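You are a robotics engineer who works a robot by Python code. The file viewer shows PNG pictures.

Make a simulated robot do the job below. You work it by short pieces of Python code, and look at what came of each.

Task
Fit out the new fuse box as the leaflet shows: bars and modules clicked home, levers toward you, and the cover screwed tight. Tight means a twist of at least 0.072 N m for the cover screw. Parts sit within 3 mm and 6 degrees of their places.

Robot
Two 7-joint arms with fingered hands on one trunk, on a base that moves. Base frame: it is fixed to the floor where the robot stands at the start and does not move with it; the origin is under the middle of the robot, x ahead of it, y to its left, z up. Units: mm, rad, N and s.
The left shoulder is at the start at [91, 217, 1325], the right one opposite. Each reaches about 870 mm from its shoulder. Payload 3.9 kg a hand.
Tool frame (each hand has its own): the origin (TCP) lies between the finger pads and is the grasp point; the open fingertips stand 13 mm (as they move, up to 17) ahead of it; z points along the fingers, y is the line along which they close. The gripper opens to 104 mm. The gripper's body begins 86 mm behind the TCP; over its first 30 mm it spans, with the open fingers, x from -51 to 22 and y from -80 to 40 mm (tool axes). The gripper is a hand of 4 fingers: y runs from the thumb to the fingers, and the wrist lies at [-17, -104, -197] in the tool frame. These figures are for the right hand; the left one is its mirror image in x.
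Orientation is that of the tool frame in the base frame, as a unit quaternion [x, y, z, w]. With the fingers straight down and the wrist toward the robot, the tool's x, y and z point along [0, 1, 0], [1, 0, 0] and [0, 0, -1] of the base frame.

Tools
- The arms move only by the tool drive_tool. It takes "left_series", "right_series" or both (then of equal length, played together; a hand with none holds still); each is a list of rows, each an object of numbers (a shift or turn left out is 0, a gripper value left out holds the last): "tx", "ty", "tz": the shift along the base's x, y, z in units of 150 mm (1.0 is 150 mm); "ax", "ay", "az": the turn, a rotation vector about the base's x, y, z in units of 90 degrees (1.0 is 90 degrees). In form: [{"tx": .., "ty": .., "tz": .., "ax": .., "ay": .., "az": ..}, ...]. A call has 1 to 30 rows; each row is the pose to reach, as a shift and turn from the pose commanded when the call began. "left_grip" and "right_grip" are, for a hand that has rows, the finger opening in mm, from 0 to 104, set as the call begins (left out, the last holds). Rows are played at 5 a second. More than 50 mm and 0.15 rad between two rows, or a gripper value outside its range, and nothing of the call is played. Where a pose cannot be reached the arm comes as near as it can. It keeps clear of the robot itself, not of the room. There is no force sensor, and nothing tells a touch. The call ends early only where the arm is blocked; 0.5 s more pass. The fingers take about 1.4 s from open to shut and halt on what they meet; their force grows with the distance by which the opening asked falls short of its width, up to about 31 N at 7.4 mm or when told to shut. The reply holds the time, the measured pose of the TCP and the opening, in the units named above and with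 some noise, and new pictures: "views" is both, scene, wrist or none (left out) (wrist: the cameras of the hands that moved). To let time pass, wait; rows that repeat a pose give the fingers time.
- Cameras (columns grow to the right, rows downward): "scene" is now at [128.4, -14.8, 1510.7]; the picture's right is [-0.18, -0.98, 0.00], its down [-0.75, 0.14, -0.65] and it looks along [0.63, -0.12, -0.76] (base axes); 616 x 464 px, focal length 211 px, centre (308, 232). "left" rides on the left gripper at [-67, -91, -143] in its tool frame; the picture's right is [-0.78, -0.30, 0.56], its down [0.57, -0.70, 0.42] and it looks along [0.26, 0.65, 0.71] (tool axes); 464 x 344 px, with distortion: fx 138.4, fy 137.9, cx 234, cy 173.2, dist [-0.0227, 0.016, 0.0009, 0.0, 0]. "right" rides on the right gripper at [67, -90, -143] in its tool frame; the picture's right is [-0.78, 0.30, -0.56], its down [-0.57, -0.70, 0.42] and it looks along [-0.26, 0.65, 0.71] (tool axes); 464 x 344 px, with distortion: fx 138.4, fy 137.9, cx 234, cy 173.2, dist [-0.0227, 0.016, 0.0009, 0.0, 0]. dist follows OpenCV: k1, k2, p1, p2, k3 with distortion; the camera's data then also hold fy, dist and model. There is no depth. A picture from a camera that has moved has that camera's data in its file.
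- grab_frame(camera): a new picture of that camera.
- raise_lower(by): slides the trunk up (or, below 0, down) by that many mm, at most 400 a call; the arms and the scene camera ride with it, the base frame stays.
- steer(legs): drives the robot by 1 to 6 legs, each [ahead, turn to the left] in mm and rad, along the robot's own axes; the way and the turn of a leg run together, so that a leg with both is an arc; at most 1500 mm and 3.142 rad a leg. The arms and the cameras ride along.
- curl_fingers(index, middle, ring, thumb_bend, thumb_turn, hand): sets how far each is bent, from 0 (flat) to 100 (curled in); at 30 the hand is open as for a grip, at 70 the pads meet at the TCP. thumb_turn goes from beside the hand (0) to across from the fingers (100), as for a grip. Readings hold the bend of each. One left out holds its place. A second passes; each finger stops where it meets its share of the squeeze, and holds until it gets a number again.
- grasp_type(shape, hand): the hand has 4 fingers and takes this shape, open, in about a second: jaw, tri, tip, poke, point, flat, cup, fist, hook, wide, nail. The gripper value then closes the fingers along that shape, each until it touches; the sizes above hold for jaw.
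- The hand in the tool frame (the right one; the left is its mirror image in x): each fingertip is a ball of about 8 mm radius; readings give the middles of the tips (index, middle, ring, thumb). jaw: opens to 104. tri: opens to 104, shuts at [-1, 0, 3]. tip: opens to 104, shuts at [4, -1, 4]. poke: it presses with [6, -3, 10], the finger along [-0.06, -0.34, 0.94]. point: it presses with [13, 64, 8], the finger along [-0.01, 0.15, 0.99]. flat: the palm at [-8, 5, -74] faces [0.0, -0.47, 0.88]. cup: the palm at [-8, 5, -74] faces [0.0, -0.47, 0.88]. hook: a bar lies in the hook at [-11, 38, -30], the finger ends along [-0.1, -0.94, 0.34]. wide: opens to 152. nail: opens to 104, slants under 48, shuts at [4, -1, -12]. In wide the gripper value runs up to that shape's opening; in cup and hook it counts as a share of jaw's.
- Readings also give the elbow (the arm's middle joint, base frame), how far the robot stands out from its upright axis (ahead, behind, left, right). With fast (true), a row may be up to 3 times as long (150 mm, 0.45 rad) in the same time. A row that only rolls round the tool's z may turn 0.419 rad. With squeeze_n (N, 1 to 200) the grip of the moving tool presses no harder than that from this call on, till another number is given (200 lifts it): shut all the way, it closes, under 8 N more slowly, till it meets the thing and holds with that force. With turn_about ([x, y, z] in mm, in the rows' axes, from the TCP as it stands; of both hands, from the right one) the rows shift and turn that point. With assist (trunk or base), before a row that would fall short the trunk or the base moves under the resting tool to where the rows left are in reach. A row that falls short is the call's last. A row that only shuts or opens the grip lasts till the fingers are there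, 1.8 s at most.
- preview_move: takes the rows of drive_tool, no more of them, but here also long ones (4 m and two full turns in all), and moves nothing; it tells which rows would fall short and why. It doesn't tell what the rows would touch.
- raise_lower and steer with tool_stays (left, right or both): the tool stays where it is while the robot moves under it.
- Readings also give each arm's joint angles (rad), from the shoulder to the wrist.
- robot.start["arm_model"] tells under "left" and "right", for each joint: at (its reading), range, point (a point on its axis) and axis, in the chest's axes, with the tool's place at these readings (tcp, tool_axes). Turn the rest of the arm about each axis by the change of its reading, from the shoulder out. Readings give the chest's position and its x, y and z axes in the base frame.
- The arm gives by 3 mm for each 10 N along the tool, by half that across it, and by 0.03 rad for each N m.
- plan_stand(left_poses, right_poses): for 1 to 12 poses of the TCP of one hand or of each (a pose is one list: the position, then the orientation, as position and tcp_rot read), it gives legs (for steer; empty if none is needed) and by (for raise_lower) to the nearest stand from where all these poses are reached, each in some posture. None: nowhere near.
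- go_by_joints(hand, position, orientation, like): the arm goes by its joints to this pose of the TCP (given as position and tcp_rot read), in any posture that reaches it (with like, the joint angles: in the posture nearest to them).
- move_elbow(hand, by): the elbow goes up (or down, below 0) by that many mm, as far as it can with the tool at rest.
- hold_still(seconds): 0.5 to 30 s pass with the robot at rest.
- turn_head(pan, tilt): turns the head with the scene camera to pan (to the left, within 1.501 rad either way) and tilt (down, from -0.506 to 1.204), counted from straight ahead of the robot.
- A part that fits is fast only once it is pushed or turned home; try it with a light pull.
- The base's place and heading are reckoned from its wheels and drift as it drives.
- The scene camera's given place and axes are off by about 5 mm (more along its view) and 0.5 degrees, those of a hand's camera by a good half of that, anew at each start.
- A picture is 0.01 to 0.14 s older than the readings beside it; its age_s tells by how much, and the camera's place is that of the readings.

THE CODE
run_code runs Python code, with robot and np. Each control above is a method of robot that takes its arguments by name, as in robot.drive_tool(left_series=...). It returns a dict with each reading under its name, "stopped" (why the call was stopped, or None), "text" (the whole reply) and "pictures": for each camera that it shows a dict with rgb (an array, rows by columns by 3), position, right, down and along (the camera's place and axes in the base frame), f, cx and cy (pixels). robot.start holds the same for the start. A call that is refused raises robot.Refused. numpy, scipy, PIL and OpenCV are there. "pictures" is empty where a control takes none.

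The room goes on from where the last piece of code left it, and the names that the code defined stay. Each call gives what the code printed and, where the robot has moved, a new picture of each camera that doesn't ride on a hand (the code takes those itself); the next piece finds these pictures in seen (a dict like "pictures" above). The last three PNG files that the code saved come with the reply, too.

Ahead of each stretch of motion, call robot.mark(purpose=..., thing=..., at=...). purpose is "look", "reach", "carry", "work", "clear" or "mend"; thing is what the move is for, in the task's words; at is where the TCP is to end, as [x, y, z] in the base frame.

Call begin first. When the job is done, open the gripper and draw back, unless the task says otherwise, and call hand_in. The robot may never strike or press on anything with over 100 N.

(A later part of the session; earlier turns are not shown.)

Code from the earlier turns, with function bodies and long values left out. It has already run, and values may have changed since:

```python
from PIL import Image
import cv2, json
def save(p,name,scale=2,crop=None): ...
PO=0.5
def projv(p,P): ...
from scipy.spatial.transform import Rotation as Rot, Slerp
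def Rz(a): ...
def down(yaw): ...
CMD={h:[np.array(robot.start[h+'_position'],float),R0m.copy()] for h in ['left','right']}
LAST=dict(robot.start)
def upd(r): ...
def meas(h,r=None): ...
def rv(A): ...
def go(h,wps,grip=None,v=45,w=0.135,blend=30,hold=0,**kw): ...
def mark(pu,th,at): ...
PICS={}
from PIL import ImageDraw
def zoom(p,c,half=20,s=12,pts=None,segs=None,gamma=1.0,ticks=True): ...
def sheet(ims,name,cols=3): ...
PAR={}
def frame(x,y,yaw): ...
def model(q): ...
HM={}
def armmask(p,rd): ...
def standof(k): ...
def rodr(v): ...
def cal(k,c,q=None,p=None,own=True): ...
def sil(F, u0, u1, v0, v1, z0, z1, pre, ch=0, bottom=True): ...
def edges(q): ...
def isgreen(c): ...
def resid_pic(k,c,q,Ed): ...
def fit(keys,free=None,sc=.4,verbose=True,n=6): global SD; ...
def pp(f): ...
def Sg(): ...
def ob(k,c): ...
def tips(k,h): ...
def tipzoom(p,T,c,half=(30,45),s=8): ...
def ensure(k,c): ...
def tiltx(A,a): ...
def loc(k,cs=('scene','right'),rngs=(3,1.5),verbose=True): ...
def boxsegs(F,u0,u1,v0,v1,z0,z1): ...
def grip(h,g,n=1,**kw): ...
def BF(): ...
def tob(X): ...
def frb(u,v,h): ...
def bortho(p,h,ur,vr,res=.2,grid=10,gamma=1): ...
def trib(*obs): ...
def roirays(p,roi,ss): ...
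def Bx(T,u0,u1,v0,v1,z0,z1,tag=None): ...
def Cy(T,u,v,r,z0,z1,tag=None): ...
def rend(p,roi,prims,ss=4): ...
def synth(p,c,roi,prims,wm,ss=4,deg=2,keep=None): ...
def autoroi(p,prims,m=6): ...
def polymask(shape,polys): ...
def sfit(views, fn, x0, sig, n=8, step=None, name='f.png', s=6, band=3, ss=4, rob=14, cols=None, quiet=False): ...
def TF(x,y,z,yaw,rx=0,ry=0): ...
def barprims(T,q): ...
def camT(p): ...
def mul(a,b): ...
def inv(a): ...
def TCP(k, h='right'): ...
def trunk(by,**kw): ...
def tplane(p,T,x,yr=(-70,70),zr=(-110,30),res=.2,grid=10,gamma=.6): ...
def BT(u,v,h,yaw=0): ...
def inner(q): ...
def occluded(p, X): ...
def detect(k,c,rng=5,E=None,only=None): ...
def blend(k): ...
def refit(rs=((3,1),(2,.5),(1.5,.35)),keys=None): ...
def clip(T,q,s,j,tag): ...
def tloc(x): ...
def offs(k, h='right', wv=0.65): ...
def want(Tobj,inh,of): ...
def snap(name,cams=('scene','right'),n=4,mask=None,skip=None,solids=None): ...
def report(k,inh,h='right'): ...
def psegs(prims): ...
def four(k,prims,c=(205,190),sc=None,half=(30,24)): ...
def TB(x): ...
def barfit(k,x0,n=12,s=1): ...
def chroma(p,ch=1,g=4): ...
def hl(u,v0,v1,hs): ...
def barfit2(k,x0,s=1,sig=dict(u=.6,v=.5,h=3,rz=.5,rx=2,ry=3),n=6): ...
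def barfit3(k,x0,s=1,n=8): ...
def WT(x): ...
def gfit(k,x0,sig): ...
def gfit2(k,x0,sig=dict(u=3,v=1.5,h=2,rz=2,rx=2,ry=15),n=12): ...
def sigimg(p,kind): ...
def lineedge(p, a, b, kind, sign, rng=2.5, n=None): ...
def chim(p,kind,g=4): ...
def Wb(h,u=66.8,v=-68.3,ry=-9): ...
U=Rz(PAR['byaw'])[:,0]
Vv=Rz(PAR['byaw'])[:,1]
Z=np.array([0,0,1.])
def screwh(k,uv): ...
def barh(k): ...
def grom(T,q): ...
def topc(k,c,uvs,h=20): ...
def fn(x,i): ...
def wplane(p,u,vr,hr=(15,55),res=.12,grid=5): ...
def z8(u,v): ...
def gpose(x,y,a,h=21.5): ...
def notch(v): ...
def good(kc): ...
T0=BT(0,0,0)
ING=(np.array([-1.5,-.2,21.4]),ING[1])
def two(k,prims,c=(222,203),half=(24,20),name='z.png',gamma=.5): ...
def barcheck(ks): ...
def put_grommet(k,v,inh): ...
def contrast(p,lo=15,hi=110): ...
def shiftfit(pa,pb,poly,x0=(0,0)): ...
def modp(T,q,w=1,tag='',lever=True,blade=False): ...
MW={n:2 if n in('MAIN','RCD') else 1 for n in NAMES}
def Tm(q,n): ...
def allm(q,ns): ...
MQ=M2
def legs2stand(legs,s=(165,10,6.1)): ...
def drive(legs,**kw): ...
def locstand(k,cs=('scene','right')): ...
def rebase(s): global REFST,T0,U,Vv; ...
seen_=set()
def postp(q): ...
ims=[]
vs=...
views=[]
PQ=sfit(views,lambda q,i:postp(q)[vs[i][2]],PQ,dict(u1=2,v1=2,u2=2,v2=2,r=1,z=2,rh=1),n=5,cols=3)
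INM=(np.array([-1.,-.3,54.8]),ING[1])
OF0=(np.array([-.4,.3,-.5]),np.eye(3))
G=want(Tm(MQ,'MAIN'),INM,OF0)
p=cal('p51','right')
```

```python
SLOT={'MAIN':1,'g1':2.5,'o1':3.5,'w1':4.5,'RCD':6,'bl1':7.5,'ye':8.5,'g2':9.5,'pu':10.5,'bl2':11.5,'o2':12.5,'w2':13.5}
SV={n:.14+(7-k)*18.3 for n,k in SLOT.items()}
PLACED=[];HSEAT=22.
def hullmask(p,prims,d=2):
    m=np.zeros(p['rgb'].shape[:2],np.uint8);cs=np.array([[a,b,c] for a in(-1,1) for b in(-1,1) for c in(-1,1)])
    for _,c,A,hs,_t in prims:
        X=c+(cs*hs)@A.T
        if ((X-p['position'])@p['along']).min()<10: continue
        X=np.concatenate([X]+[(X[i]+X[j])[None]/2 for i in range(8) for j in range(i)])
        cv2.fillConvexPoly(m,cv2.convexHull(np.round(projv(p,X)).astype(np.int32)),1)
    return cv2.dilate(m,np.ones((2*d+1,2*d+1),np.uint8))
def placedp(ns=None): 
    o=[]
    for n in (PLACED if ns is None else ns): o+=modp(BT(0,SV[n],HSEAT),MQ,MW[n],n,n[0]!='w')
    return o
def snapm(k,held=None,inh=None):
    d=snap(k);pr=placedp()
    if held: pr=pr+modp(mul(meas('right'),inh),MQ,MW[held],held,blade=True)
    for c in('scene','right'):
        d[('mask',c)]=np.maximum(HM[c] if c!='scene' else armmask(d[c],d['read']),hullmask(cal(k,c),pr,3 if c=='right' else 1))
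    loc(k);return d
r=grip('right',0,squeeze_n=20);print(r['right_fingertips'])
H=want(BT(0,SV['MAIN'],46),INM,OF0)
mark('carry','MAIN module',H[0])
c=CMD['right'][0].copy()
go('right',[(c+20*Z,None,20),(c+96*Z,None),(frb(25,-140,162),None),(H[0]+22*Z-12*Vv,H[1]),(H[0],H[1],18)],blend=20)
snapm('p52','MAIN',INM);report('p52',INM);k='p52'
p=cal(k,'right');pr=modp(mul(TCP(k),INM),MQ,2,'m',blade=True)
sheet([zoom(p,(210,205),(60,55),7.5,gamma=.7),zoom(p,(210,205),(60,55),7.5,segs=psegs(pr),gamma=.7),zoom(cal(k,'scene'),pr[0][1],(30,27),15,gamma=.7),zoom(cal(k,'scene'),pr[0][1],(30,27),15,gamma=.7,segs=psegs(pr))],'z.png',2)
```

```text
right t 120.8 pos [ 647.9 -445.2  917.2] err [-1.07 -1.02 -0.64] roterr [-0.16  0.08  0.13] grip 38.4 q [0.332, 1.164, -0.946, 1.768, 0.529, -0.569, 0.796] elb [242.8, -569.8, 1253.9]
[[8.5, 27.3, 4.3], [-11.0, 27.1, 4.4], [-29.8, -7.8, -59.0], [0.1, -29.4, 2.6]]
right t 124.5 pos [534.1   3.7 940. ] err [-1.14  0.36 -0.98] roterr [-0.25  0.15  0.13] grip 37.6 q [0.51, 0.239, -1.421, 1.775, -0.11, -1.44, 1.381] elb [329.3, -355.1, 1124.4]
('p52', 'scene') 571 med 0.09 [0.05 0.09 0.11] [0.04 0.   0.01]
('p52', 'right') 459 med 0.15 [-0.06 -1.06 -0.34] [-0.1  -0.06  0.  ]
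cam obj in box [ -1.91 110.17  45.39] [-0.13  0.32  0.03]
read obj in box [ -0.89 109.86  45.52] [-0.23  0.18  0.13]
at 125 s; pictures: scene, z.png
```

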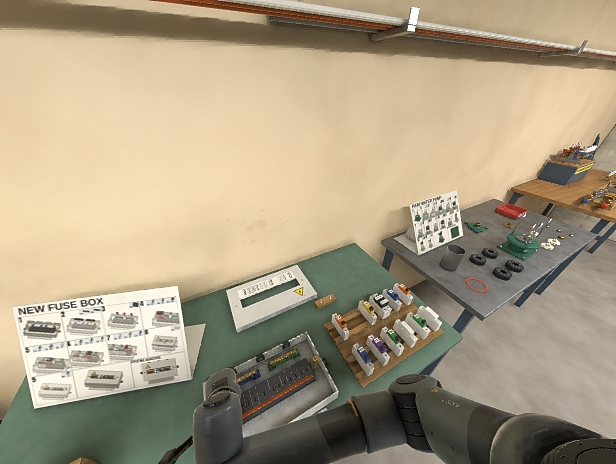

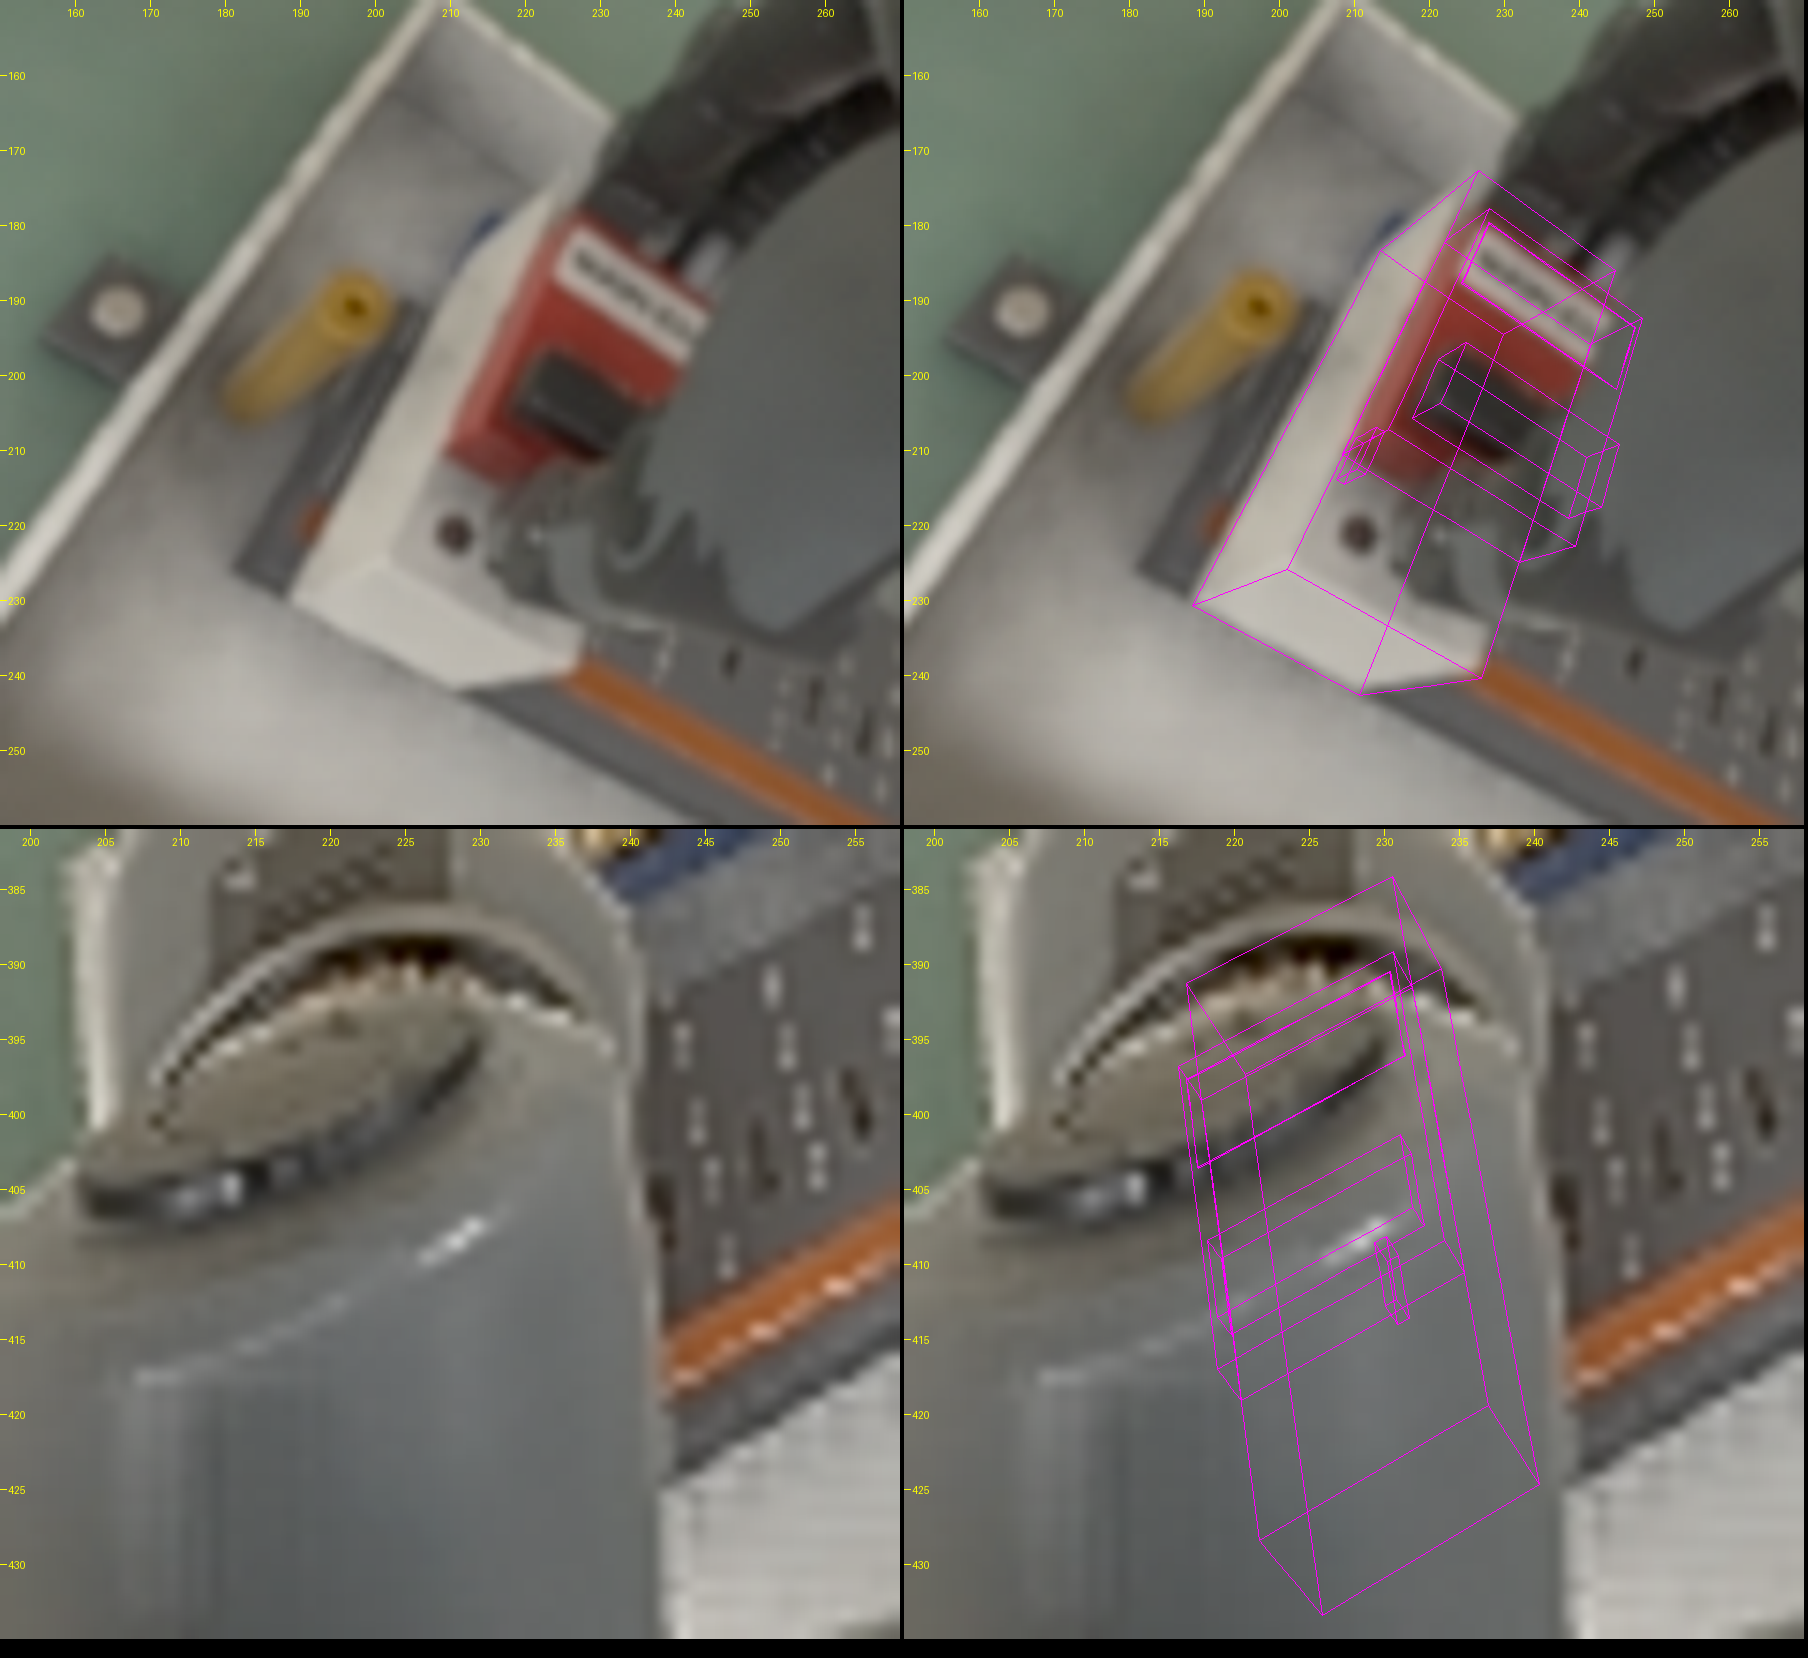

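```python
MH=[(226,177),(230,164),(248,145),(300,145),(300,242),(252,238),(227,236),(212,228),(212,218),(217,211),(229,209),(238,202),(243,191),(238,187)]
def inpose(q): return (np.array([q['x'],q['y'],q['z']]),Rot.from_rotvec(np.radians([q['rx'],q['ry'],q['rz']])).as_matrix()@ING[1])
def railp(): return [Bx(T0,-33.8,33.9,-133.2,133.5,4.3,21.67,'rail'),Bx(T0,-26.7,-18,-128.2,128.5,21,22.5,'ora')]
def fitin(k,n,inh,mask=MH,bg=True,sig=None,name='f.png',roi=None):
    p=cal(k,'right');T=TCP(k);x0=dict(x=inh[0][0],y=inh[0][1],z=inh[0][2],**dict(zip(['rx','ry','rz'],np.degrees(rv(inh[1]@ING[1].T)))))
    B=(railp()+placedp(PLACED[-3:])) if bg else []
    mp=lambda q:modp(mul(T,inpose(q)),MQ,MW[n],'held',n[0]!='w')
    roi=roi or autoroi(p,mp(x0),5)
    m=np.maximum(polymask(p['rgb'].shape,[mask]),1-hullmask(p,mp(x0),4))
    q=sfit([(p,'right',m,roi)],lambda q,i:mp(q)+B,x0,sig or dict(x=2,y=1.,z=.6,rx=2,ry=2,rz=2),n=5,name=name,step=dict(rx=.6,ry=.6,rz=.6))
    I=inpose(q);b=mul(T,I);print(n,'in box',tob(b[0]),np.degrees(rv(Rz(-PAR['byaw'])@b[1])),'target v %.2f'%SV[n])
    return I
I=fitin('p52','MAIN',INM)
print(mul(inv(TCP('p51')),Tm(MQ,'MAIN'))[0])
I51=fitin('p51','MAIN',INM,bg=False,name='g.png',mask=[(224,177),(230,160),(248,145),(300,145),(300,250),(225,250),(209,236),(209,226),(217,218),(229,217),(238,202),(243,191),(238,187)])
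```

```text
x=-0.91(0.14), y=0.69(0.13), z=56.38(0.38), rx=-0.07(0.22), ry=-0.16(0.22), rz=-0.01(0.17) rms [7.8]
MAIN in box [ -0.93 110.25  43.81] [-0.29  0.25  0.04] target v 109.94
[ 0.23  0.21 54.63]
x=0.05(0.18), y=1.25(0.19), z=55.41(0.48), rx=-0.14(0.27), ry=-0.09(0.27), rz=0.07(0.20) rms [6.1]
MAIN in box [  63.24 -347.78   22.08] [-0.27  0.02 -0.02] target v 109.94
at 125 s; pictures: f.png, g.png
```

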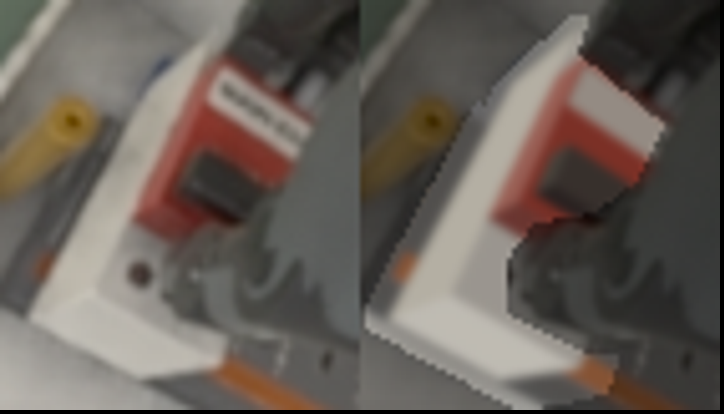

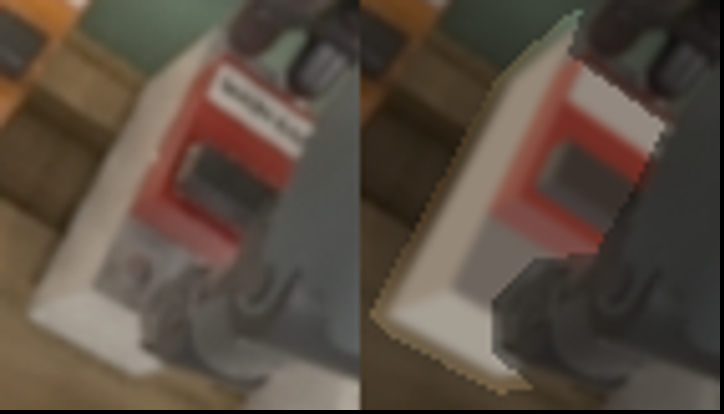

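```python
SG=dict(x=2,y=1.,z=.12,rx=2,ry=2,rz=2)
I=fitin('p52','MAIN',INM,sig=SG,name=None)
of=offs('p52',wv=.8);print(of[0])
n='MAIN';W=lambda h,dv=0,du=0:want(BT(du,SV[n]+dv,h),I,of)
mark('work','MAIN module',W(22)[0])
r=go('right',[W(41)+(4,),W(30)+(4,)],blend=8)
print(tob(mul(meas('right'),I)[0]))
if meas('right')[0][2]-CMD['right'][0][2]<.8:
    r=go('right',[W(25)+(3,)],blend=4)
    print(tob(mul(meas('right'),I)[0]),r['right_fingertips'])
snapm('p53','MAIN',I);I2=fitin('p53','MAIN',I,sig=dict(SG,z=.3))
```

```text
x=-0.61(0.11), y=0.44(0.11), z=54.90(0.12), rx=-0.56(0.20), ry=-0.39(0.22), rz=0.07(0.17) rms [7.9]
MAIN in box [ -1.17 110.55  45.29] [-0.52 -0.24 -0.03] target v 109.94
[-1.85  0.44 -1.09]
right t 125.9 pos [536.    1.  924.2] err [-0.58 -1.42 -1.48] roterr [-0.2   0.1  -0.05] grip 37.7 q [0.497, 0.244, -1.426, 1.742, -0.119, -1.393, 1.393] elb [324.5, -359.6, 1122.7]
[  1.22 107.9   29.61]
right t 126.8 pos [536.2   1.4 921.1] err [-0.38 -1.02  0.42] roterr [0.05 0.03 0.27] grip 37.7 q [0.494, 0.243, -1.429, 1.73, -0.124, -1.381, 1.396] elb [326.3, -359.9, 1122.5]
[  1.56 108.51  26.51] [[8.5, 27.3, 4.3], [-11.0, 27.1, 4.4], [-30.4, -3.9, -65.2], [0.6, -28.4, 3.3]]
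('p53', 'scene') 589 med 0.09 [0.04 0.06 0.05] [0.04 0.   0.01]
('p53', 'right') 466 med 0.12 [-0.93 -0.26 -0.65] [-0.14 -0.07 -0.  ]
x=-0.69(0.14), y=1.44(0.20), z=55.19(0.26), rx=-1.48(0.28), ry=-0.30(0.25), rz=0.02(0.19) rms [7.6]
MAIN in box [  0.83 109.29  25.82] [ 0.21 -1.    0.1 ] target v 109.94
at 127 s; pictures: scene, f.png
```

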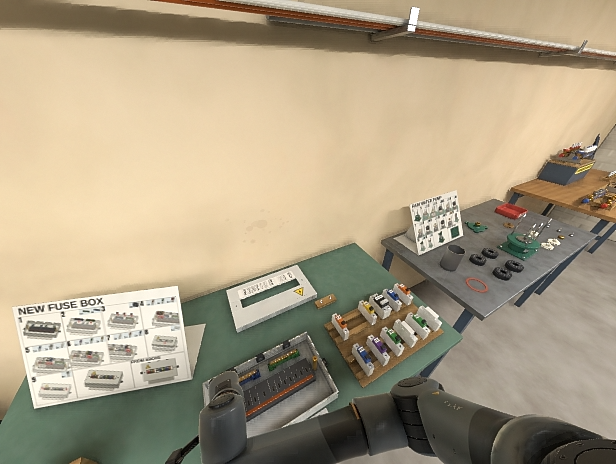

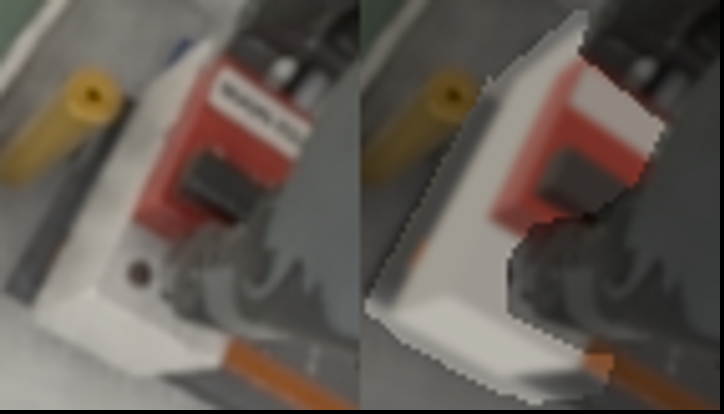

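```python
def vplane(p,v,ur,hr,res=.12,grid=5,gamma=.5):
    us=np.arange(ur[1],ur[0],-res);hs=np.arange(hr[1],hr[0],-res);Hh,Uu=np.meshgrid(hs,us,indexing='ij')
    P=np.stack(BF()(Uu,np.full(Uu.shape,v),PAR['tz']+Hh),-1).reshape(-1,3);uv=projv(p,P).reshape(Uu.shape+(2,)).astype(np.float32)
    im=cv2.remap(p['rgb'],uv[...,0]-PO,uv[...,1]-PO,cv2.INTER_CUBIC);im=Image.fromarray((255*(im/255.)**gamma).astype(np.uint8));dr=ImageDraw.Draw(im,'RGBA')
    for h in np.arange(hr[0],hr[1],grid):y=(hr[1]-h)/res;dr.line([(0,y),(im.width,y)],fill=(255,255,0,50));dr.text((2,y-11),'%g'%h,fill=(255,0,255))
    for u in np.arange(np.ceil(ur[0]/grid)*grid,ur[1],grid):x=(ur[1]-u)/res;dr.line([(x,0),(x,im.height)],fill=(255,255,0,50));dr.text((x+2,1),'%g'%u,fill=(255,0,255))
    return im
ims=[]
for k in['p49','p48','p47','p39','p38','p36','p45','p44','p43','p13','p15','p34']:
    p=cal(k,'right');print(k,tob(p['position']));ims.append(vplane(p,-283.6,(27,97),(-5,40)))
sheet(ims,'z.png',3)
```

```text
p49 [ 10.98 156.09 244.07]
p48 [  9.93 155.33 177.87]
p47 [  7.84 153.6  207.76]
p39 [  8.53  63.16 177.59]
p38 [ 10.06  63.39 197.88]
p36 [129.12 -37.97 160.24]
p45 [  9.74 -27.3  221.4 ]
p44 [  8.71 -27.31 177.38]
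p43 [  9.71 -27.88 208.67]
p13 [150.73 -22.1  151.84]
p15 [155.49  -3.57 166.52]
p34 [ 154.68 -135.39  179.17]
at 127 s; pictures: z.png
```

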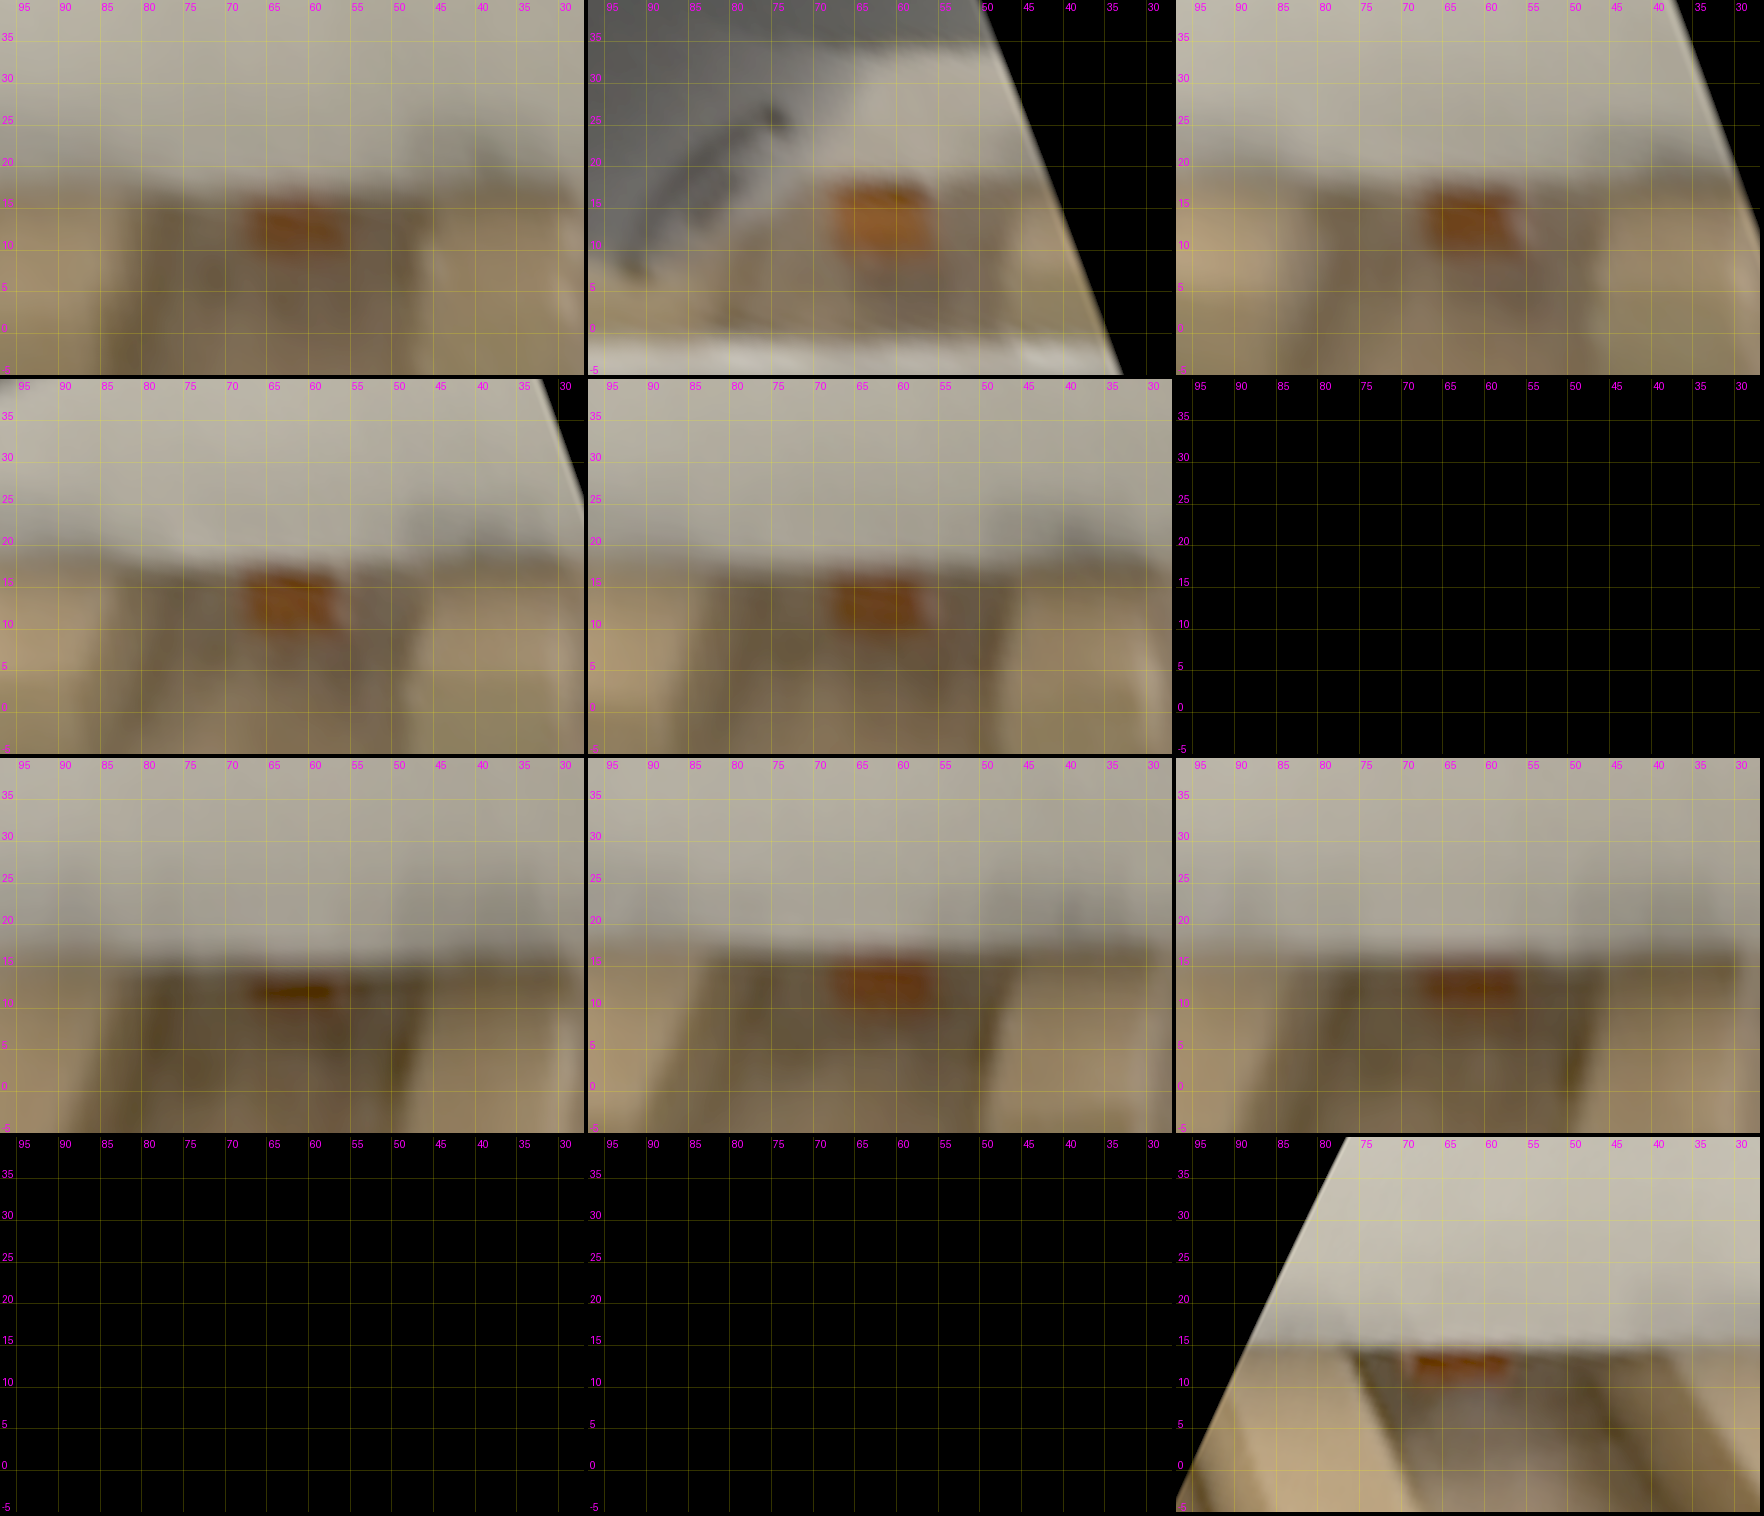

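```python
MQ.update(bl=11,bw=3,bh=12)
r=go('right',[W(20,.6,-.8)+(3,),W(13,.6,-.8)+(3,)],blend=4,hold=1)
print(tob(mul(meas('right'),I)[0]),r['right_fingertips'])
snapm('p54','MAIN',I);I2=fitin('p54','MAIN',I,sig=dict(SG,z=1.5,y=.5))
```

```text
right t 128.1 pos [536.2   1.7 919.1] err [ 0.48 -1.23 10.42] roterr [ 0.3  -0.2  -0.06] grip 37.7 q [0.49, 0.236, -1.429, 1.714, -0.131, -1.368, 1.401] elb [324.1, -354.3, 1124.0]
[  1.83 109.02  24.51] [[8.5, 27.3, 4.3], [-11.0, 27.1, 4.4], [-30.4, -3.9, -65.2], [-0.9, -27.5, 3.2]]
('p54', 'scene') 598 med 0.10 [0.17 0.   0.01] [0.04 0.   0.  ]
('p54', 'right') 464 med 0.12 [-0.5  -0.08 -0.82] [-0.05 -0.05 -0.01]
x=-2.12(0.15), y=1.19(0.19), z=56.14(0.42), rx=-0.40(0.28), ry=-0.74(0.25), rz=-0.32(0.18) rms [7.7]
MAIN in box [  1.12 109.01  23.08] [ 0.08 -0.25  0.28] target v 109.94
at 128 s; pictures: scene, f.png
```

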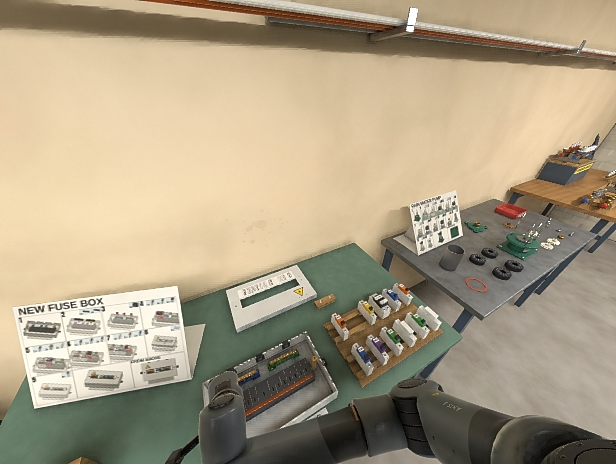

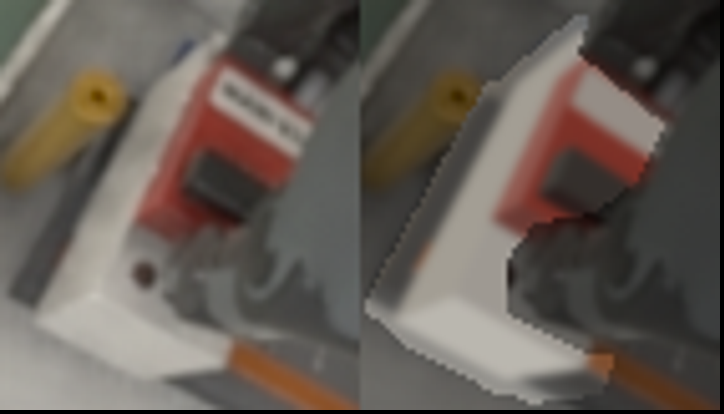

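```python
c=CMD['right'][0].copy()
r=go('right',[(c+11.3*Z,None,8)],blend=2)
snapm('p55','MAIN',I)
r=go('right',[(c+11.8*Z,None,.5),(c+18.5*Z,None,3)],blend=2,grip=34,squeeze_n=3);print(r['right_fingertips'])
snapm('p56','MAIN',I)
for k in['p52','p53','p54','p55','p56']:
    print(k,tob(TCP(k)[0]));I2=fitin(k,'MAIN',I if k!='p56' else (I[0]+[0,0,4],I[1]),sig=dict(x=2,y=2,z=3,rx=.7,ry=.7,rz=1))
```

```text
right t 128.8 pos [536.1   3.2 920. ] err [0.38 0.27 0.02] roterr [-0.2   0.1   0.11] grip 37.4 q [0.499, 0.243, -1.435, 1.728, -0.12, -1.382, 1.405] elb [326.5, -359.0, 1122.7]
('p55', 'scene') 588 med 0.10 [0.12 0.06 0.07] [0.04 0.   0.01]
('p55', 'right') 452 med 0.11 [ 0.14  0.22 -0.27] [-0.09 -0.07 -0.01]
right t 130.1 pos [534.3   2.4 924.3] err [-1.42 -0.53 -2.88] roterr [-0.13  0.34 -0.05] grip 39.1 q [0.501, 0.243, -1.429, 1.742, -0.112, -1.396, 1.396] elb [323.3, -358.0, 1125.1]
[[8.9, 29.5, 4.1], [-11.1, 29.3, 5.7], [-30.4, -5.8, -62.2], [0.3, -28.7, 3.0]]
('p56', 'scene') 577 med 0.09 [0.02 0.13 0.04] [0.04 0.   0.01]
('p56', 'right') 462 med 0.11 [-0.08 -0.11 -0.83] [-0.08 -0.09 -0.12]
p52 [ -1.3  111.37 100.18]
x=-1.24(0.15), y=0.95(0.14), z=57.79(0.46), rx=0.31(0.23), ry=-0.02(0.22), rz=-0.02(0.17) rms [7.7]
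MAIN in box [ -0.67 109.91  42.39] [-0.15  0.62  0.05] target v 109.94
p53 [ -0.15 109.57  81.02]
x=-1.11(0.17), y=1.65(0.20), z=56.89(0.47), rx=-0.86(0.30), ry=-0.17(0.24), rz=0.01(0.19) rms [7.6]
MAIN in box [  1.03 108.88  24.12] [ 0.35 -0.39  0.12] target v 109.94
p54 [  0.07 110.42  79.25]
x=-2.21(0.15), y=1.35(0.19), z=56.35(0.41), rx=-0.50(0.27), ry=-0.75(0.23), rz=-0.33(0.18) rms [7.7]
MAIN in box [  1.27 108.92  22.87] [ 0.06 -0.36  0.3 ] target v 109.94
p55 [  0.01 109.99  79.83]
x=-1.60(0.16), y=1.78(0.20), z=57.17(0.44), rx=-0.62(0.27), ry=-0.31(0.24), rz=-0.24(0.18) rms [7.8]
MAIN in box [  1.27 108.74  22.63] [ 0.13 -0.1   0.28] target v 109.94
p56 [ -0.46 109.82  84.85]
x=-1.42(0.16), y=2.48(0.21), z=62.44(0.43), rx=-0.45(0.28), ry=-0.17(0.25), rz=-0.28(0.19) rms [8.2]
MAIN in box [  1.22 108.74  22.38] [0.23 0.29 0.33] target v 109.94
at 130 s; pictures: scene, f.png
```

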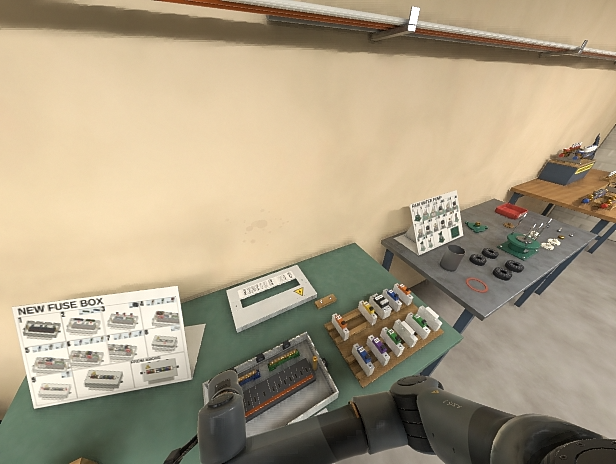

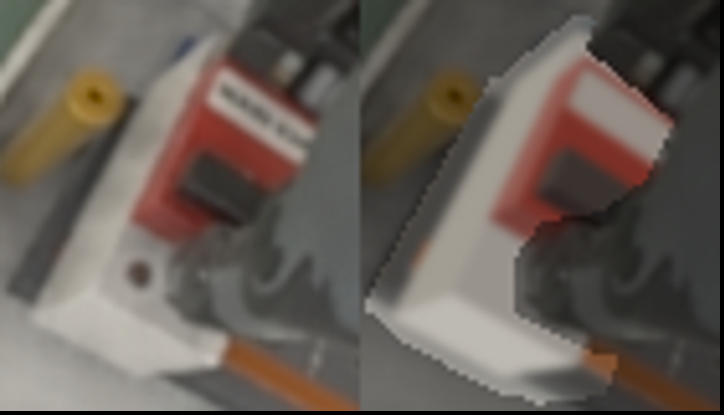

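```python
PLACED.append('MAIN')
c=CMD['right'][0].copy()
mark('clear','MAIN module',c+45*Z)
go('right',[(c+2*Z,None,2),(c+45*Z,None,30)],grip=56,blend=10,squeeze_n=15)
mark('reach','green B6 module',frb(-61.65,-409.6,78))
r=upd(robot.grasp_type(shape='tip',hand='right'));print(r['right_fingertips'])
A0=down(PAR['byaw'])
go('right',[(frb(-30,-100,135),A0),(frb(-61.65,-390,130),A0),(frb(-61.65,-411,110),A0,25)],grip=52,blend=20)
print(LAST['right_fingertips'],LAST['right_bend'])
snapm('p57')
save(PICS['p57']['right'],'a.png',3)
```

```text
right t 131.2 pos [534.9   2.2 973.3] err [-0.82 -0.73  1.12] roterr [-0.04  0.1   0.19] grip 55.9 q [0.515, 0.243, -1.375, 1.861, -0.084, -1.508, 1.337] elb [330.8, -359.8, 1127.9]
[[11.8, 53.9, 3.7], [-11.2, -3.0, -44.3], [-30.2, -6.7, -55.3], [-0.2, -59.9, 0.6]]
right t 135.5 pos [ 531.3 -523.4  950.7] err [-1.24 -1.36  1.01] roterr [-0.08 -0.09  0.45] grip 52.6 q [0.026, 1.641, -0.918, 1.965, 0.18, -0.206, 1.264] elb [168.1, -602.3, 1369.2]
[[9.8, 33.0, 3.9], [-10.2, -4.0, -45.0], [-30.2, -6.7, -55.3], [-0.2, -36.1, 2.3]] [50.0, 93.0, 95.0, 50.0, 100.0]
('p57', 'scene') 834 med 0.10 [-0.18 -0.11  0.09] [0.03 0.01 0.  ]
('p57', 'right') 591 med 0.10 [-0.41  0.49  1.52] [-0.03 -0.05  0.06]
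at 135 s; pictures: scene, a.png
```

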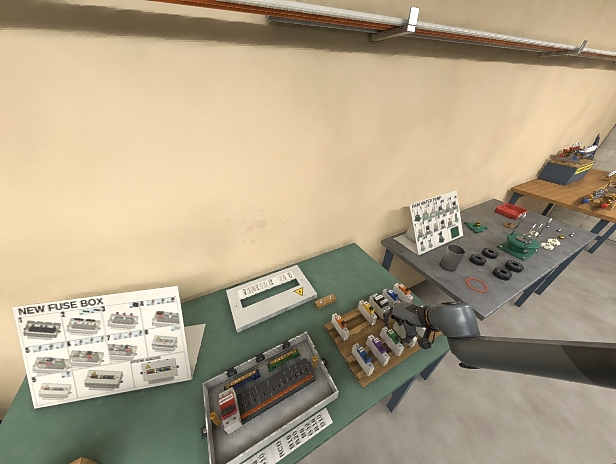

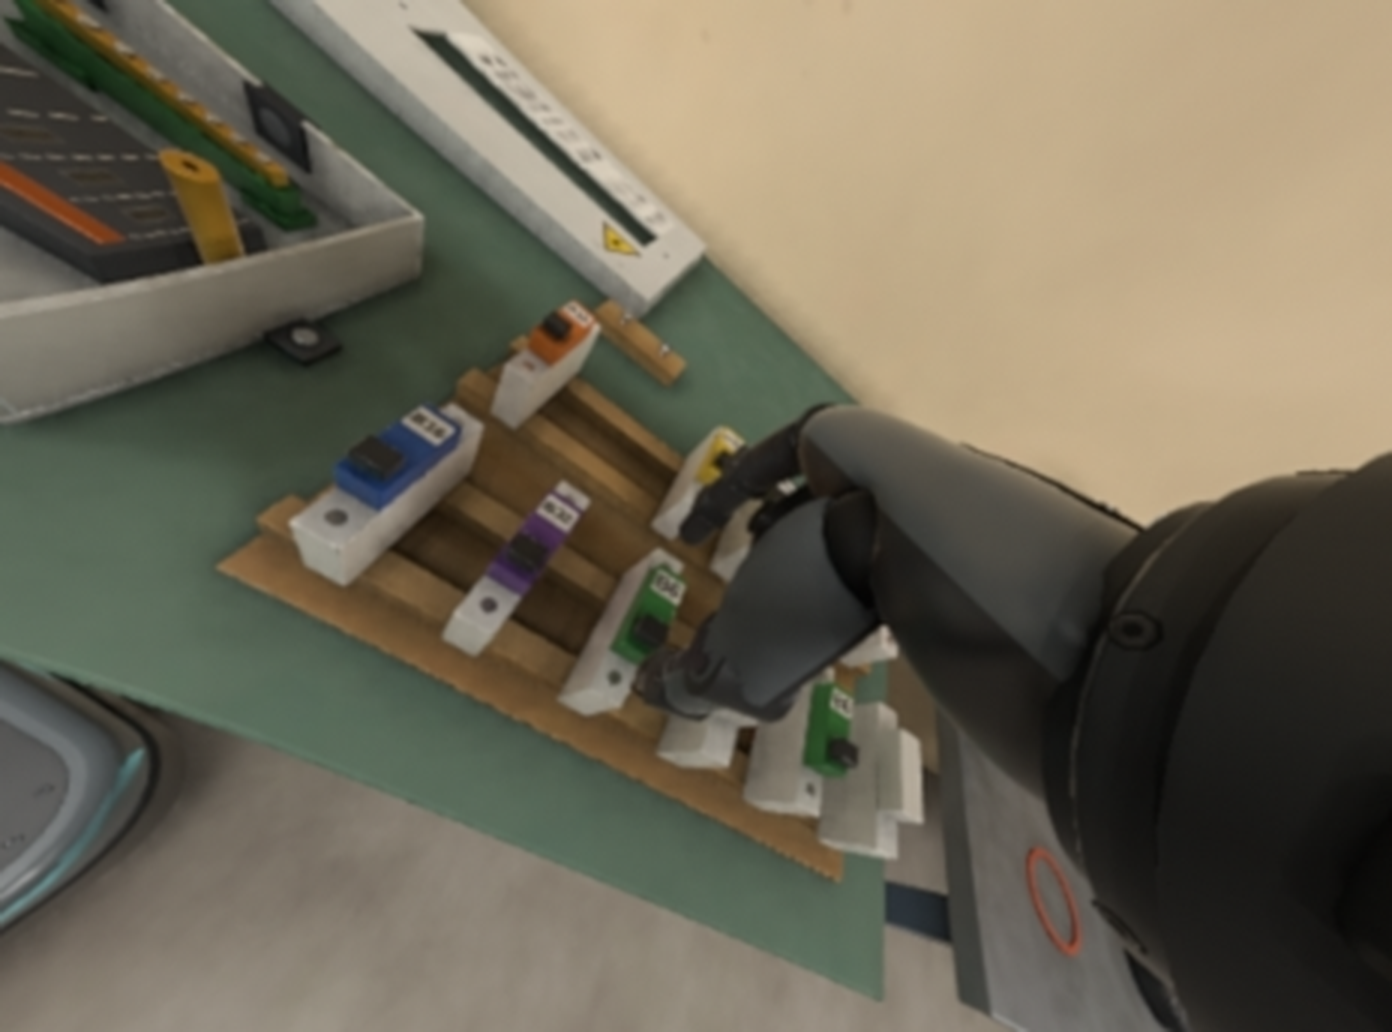

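```python
def fitseat(ks,ns,name='f.png',others=()):
    x0={}
    for n in ns:x0.update({n+'u':0,n+'v':SV[n],n+'h':23.,n+'a':0})
    def fn(q,i):
        o=[]
        for n in ns:o+=modp(BT(q[n+'u'],q[n+'v'],q[n+'h'],q[n+'a']),MQ,MW[n],n,n[0]!='w')
        return o
    views=[]
    for k,c in ks:
        p=cal(k,c);views.append((p,c,np.maximum(HM[c] if c!='scene' else armmask(PICS[k][c],PICS[k]['read']),1-hullmask(p,fn(x0,0),3)),autoroi(p,fn(x0,0),4)))
    return sfit(views,lambda q,i:fn(q,i)+railp()+placedp(others),x0,{k:2 for k in x0},n=4,name=name)
fitseat([('p57','scene')],['MAIN']);
fitseat([('p57','scene'),('p56','right')],['MAIN']);
```

```text
MAINu=0.50(0.16), MAINv=109.53(0.11), MAINh=22.80(0.37), MAINa=0.64(0.16) rms [10.9]
MAINu=0.42(0.12), MAINv=109.31(0.07), MAINh=23.43(0.27), MAINa=0.17(0.13) rms [11.0, 6.9]
at 135 s; pictures: f.png
```

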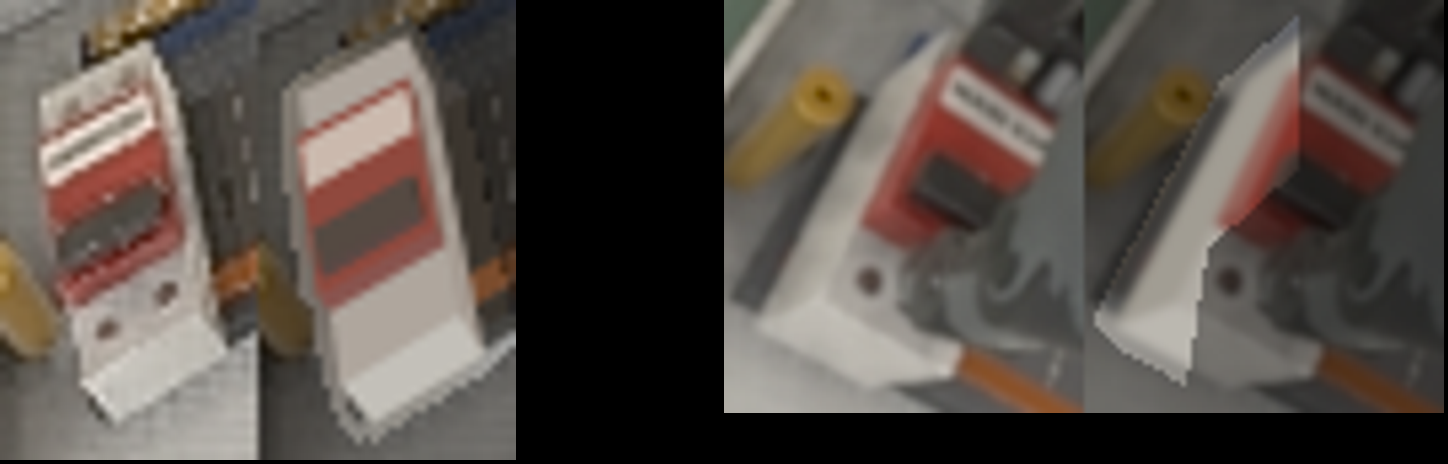

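```python
HSEAT=23.2
AT=Rz(-8.8)@ING[1]
INT=(np.array([4.35,-1.,54.8]),AT)
of=offs('p57',wv=.6);print(of[0])
n='g1';G=want(Tm(MQ,n),INT,(of[0]*.6,np.eye(3)))
go('right',[(G[0]+18*Z,G[1],20),(G[0],G[1],12)],grip=56,blend=10)
snapm('p58');report('p58',INT)
p=cal('p58','right')
sheet([zoom(p,(215,200),(60,50),7,gamma=.8),zoom(p,(215,200),(60,50),7,segs=psegs(allm(MQ,[n])),gamma=.8)],'z.png',2)
print(mul(inv(TCP('p58')),Tm(MQ,n))[0],LAST['right_fingertips'])
```

```text
[-1.3  -1.37 -0.41]
right t 136.5 pos [ 534.  -525.9  918.5] err [ 0.01 -1.77  0.91] roterr [0.25 0.17 0.01] grip 56.0 q [-0.017, 1.513, -0.883, 1.909, 0.091, -0.337, 1.388] elb [163.4, -600.7, 1332.5]
('p58', 'scene') 843 med 0.09 [-0.35 -0.06  0.03] [ 0.03  0.02 -0.  ]
('p58', 'right') 405 med 0.11 [-0.69 -0.35  0.4 ] [-0.06  0.03 -0.05]
cam obj in box [ -61.94 -409.62   22.68] [ 0.18  0.15 -0.02]
read obj in box [ -61.1  -410.38   24.03] [0.27 0.14 0.01]
[ 4.41 -0.71 54.62] [[10.0, 35.0, 3.5], [-10.2, -4.0, -45.0], [-30.2, -6.7, -55.3], [-0.1, -37.1, 2.7]]
at 137 s; pictures: scene, z.png
```

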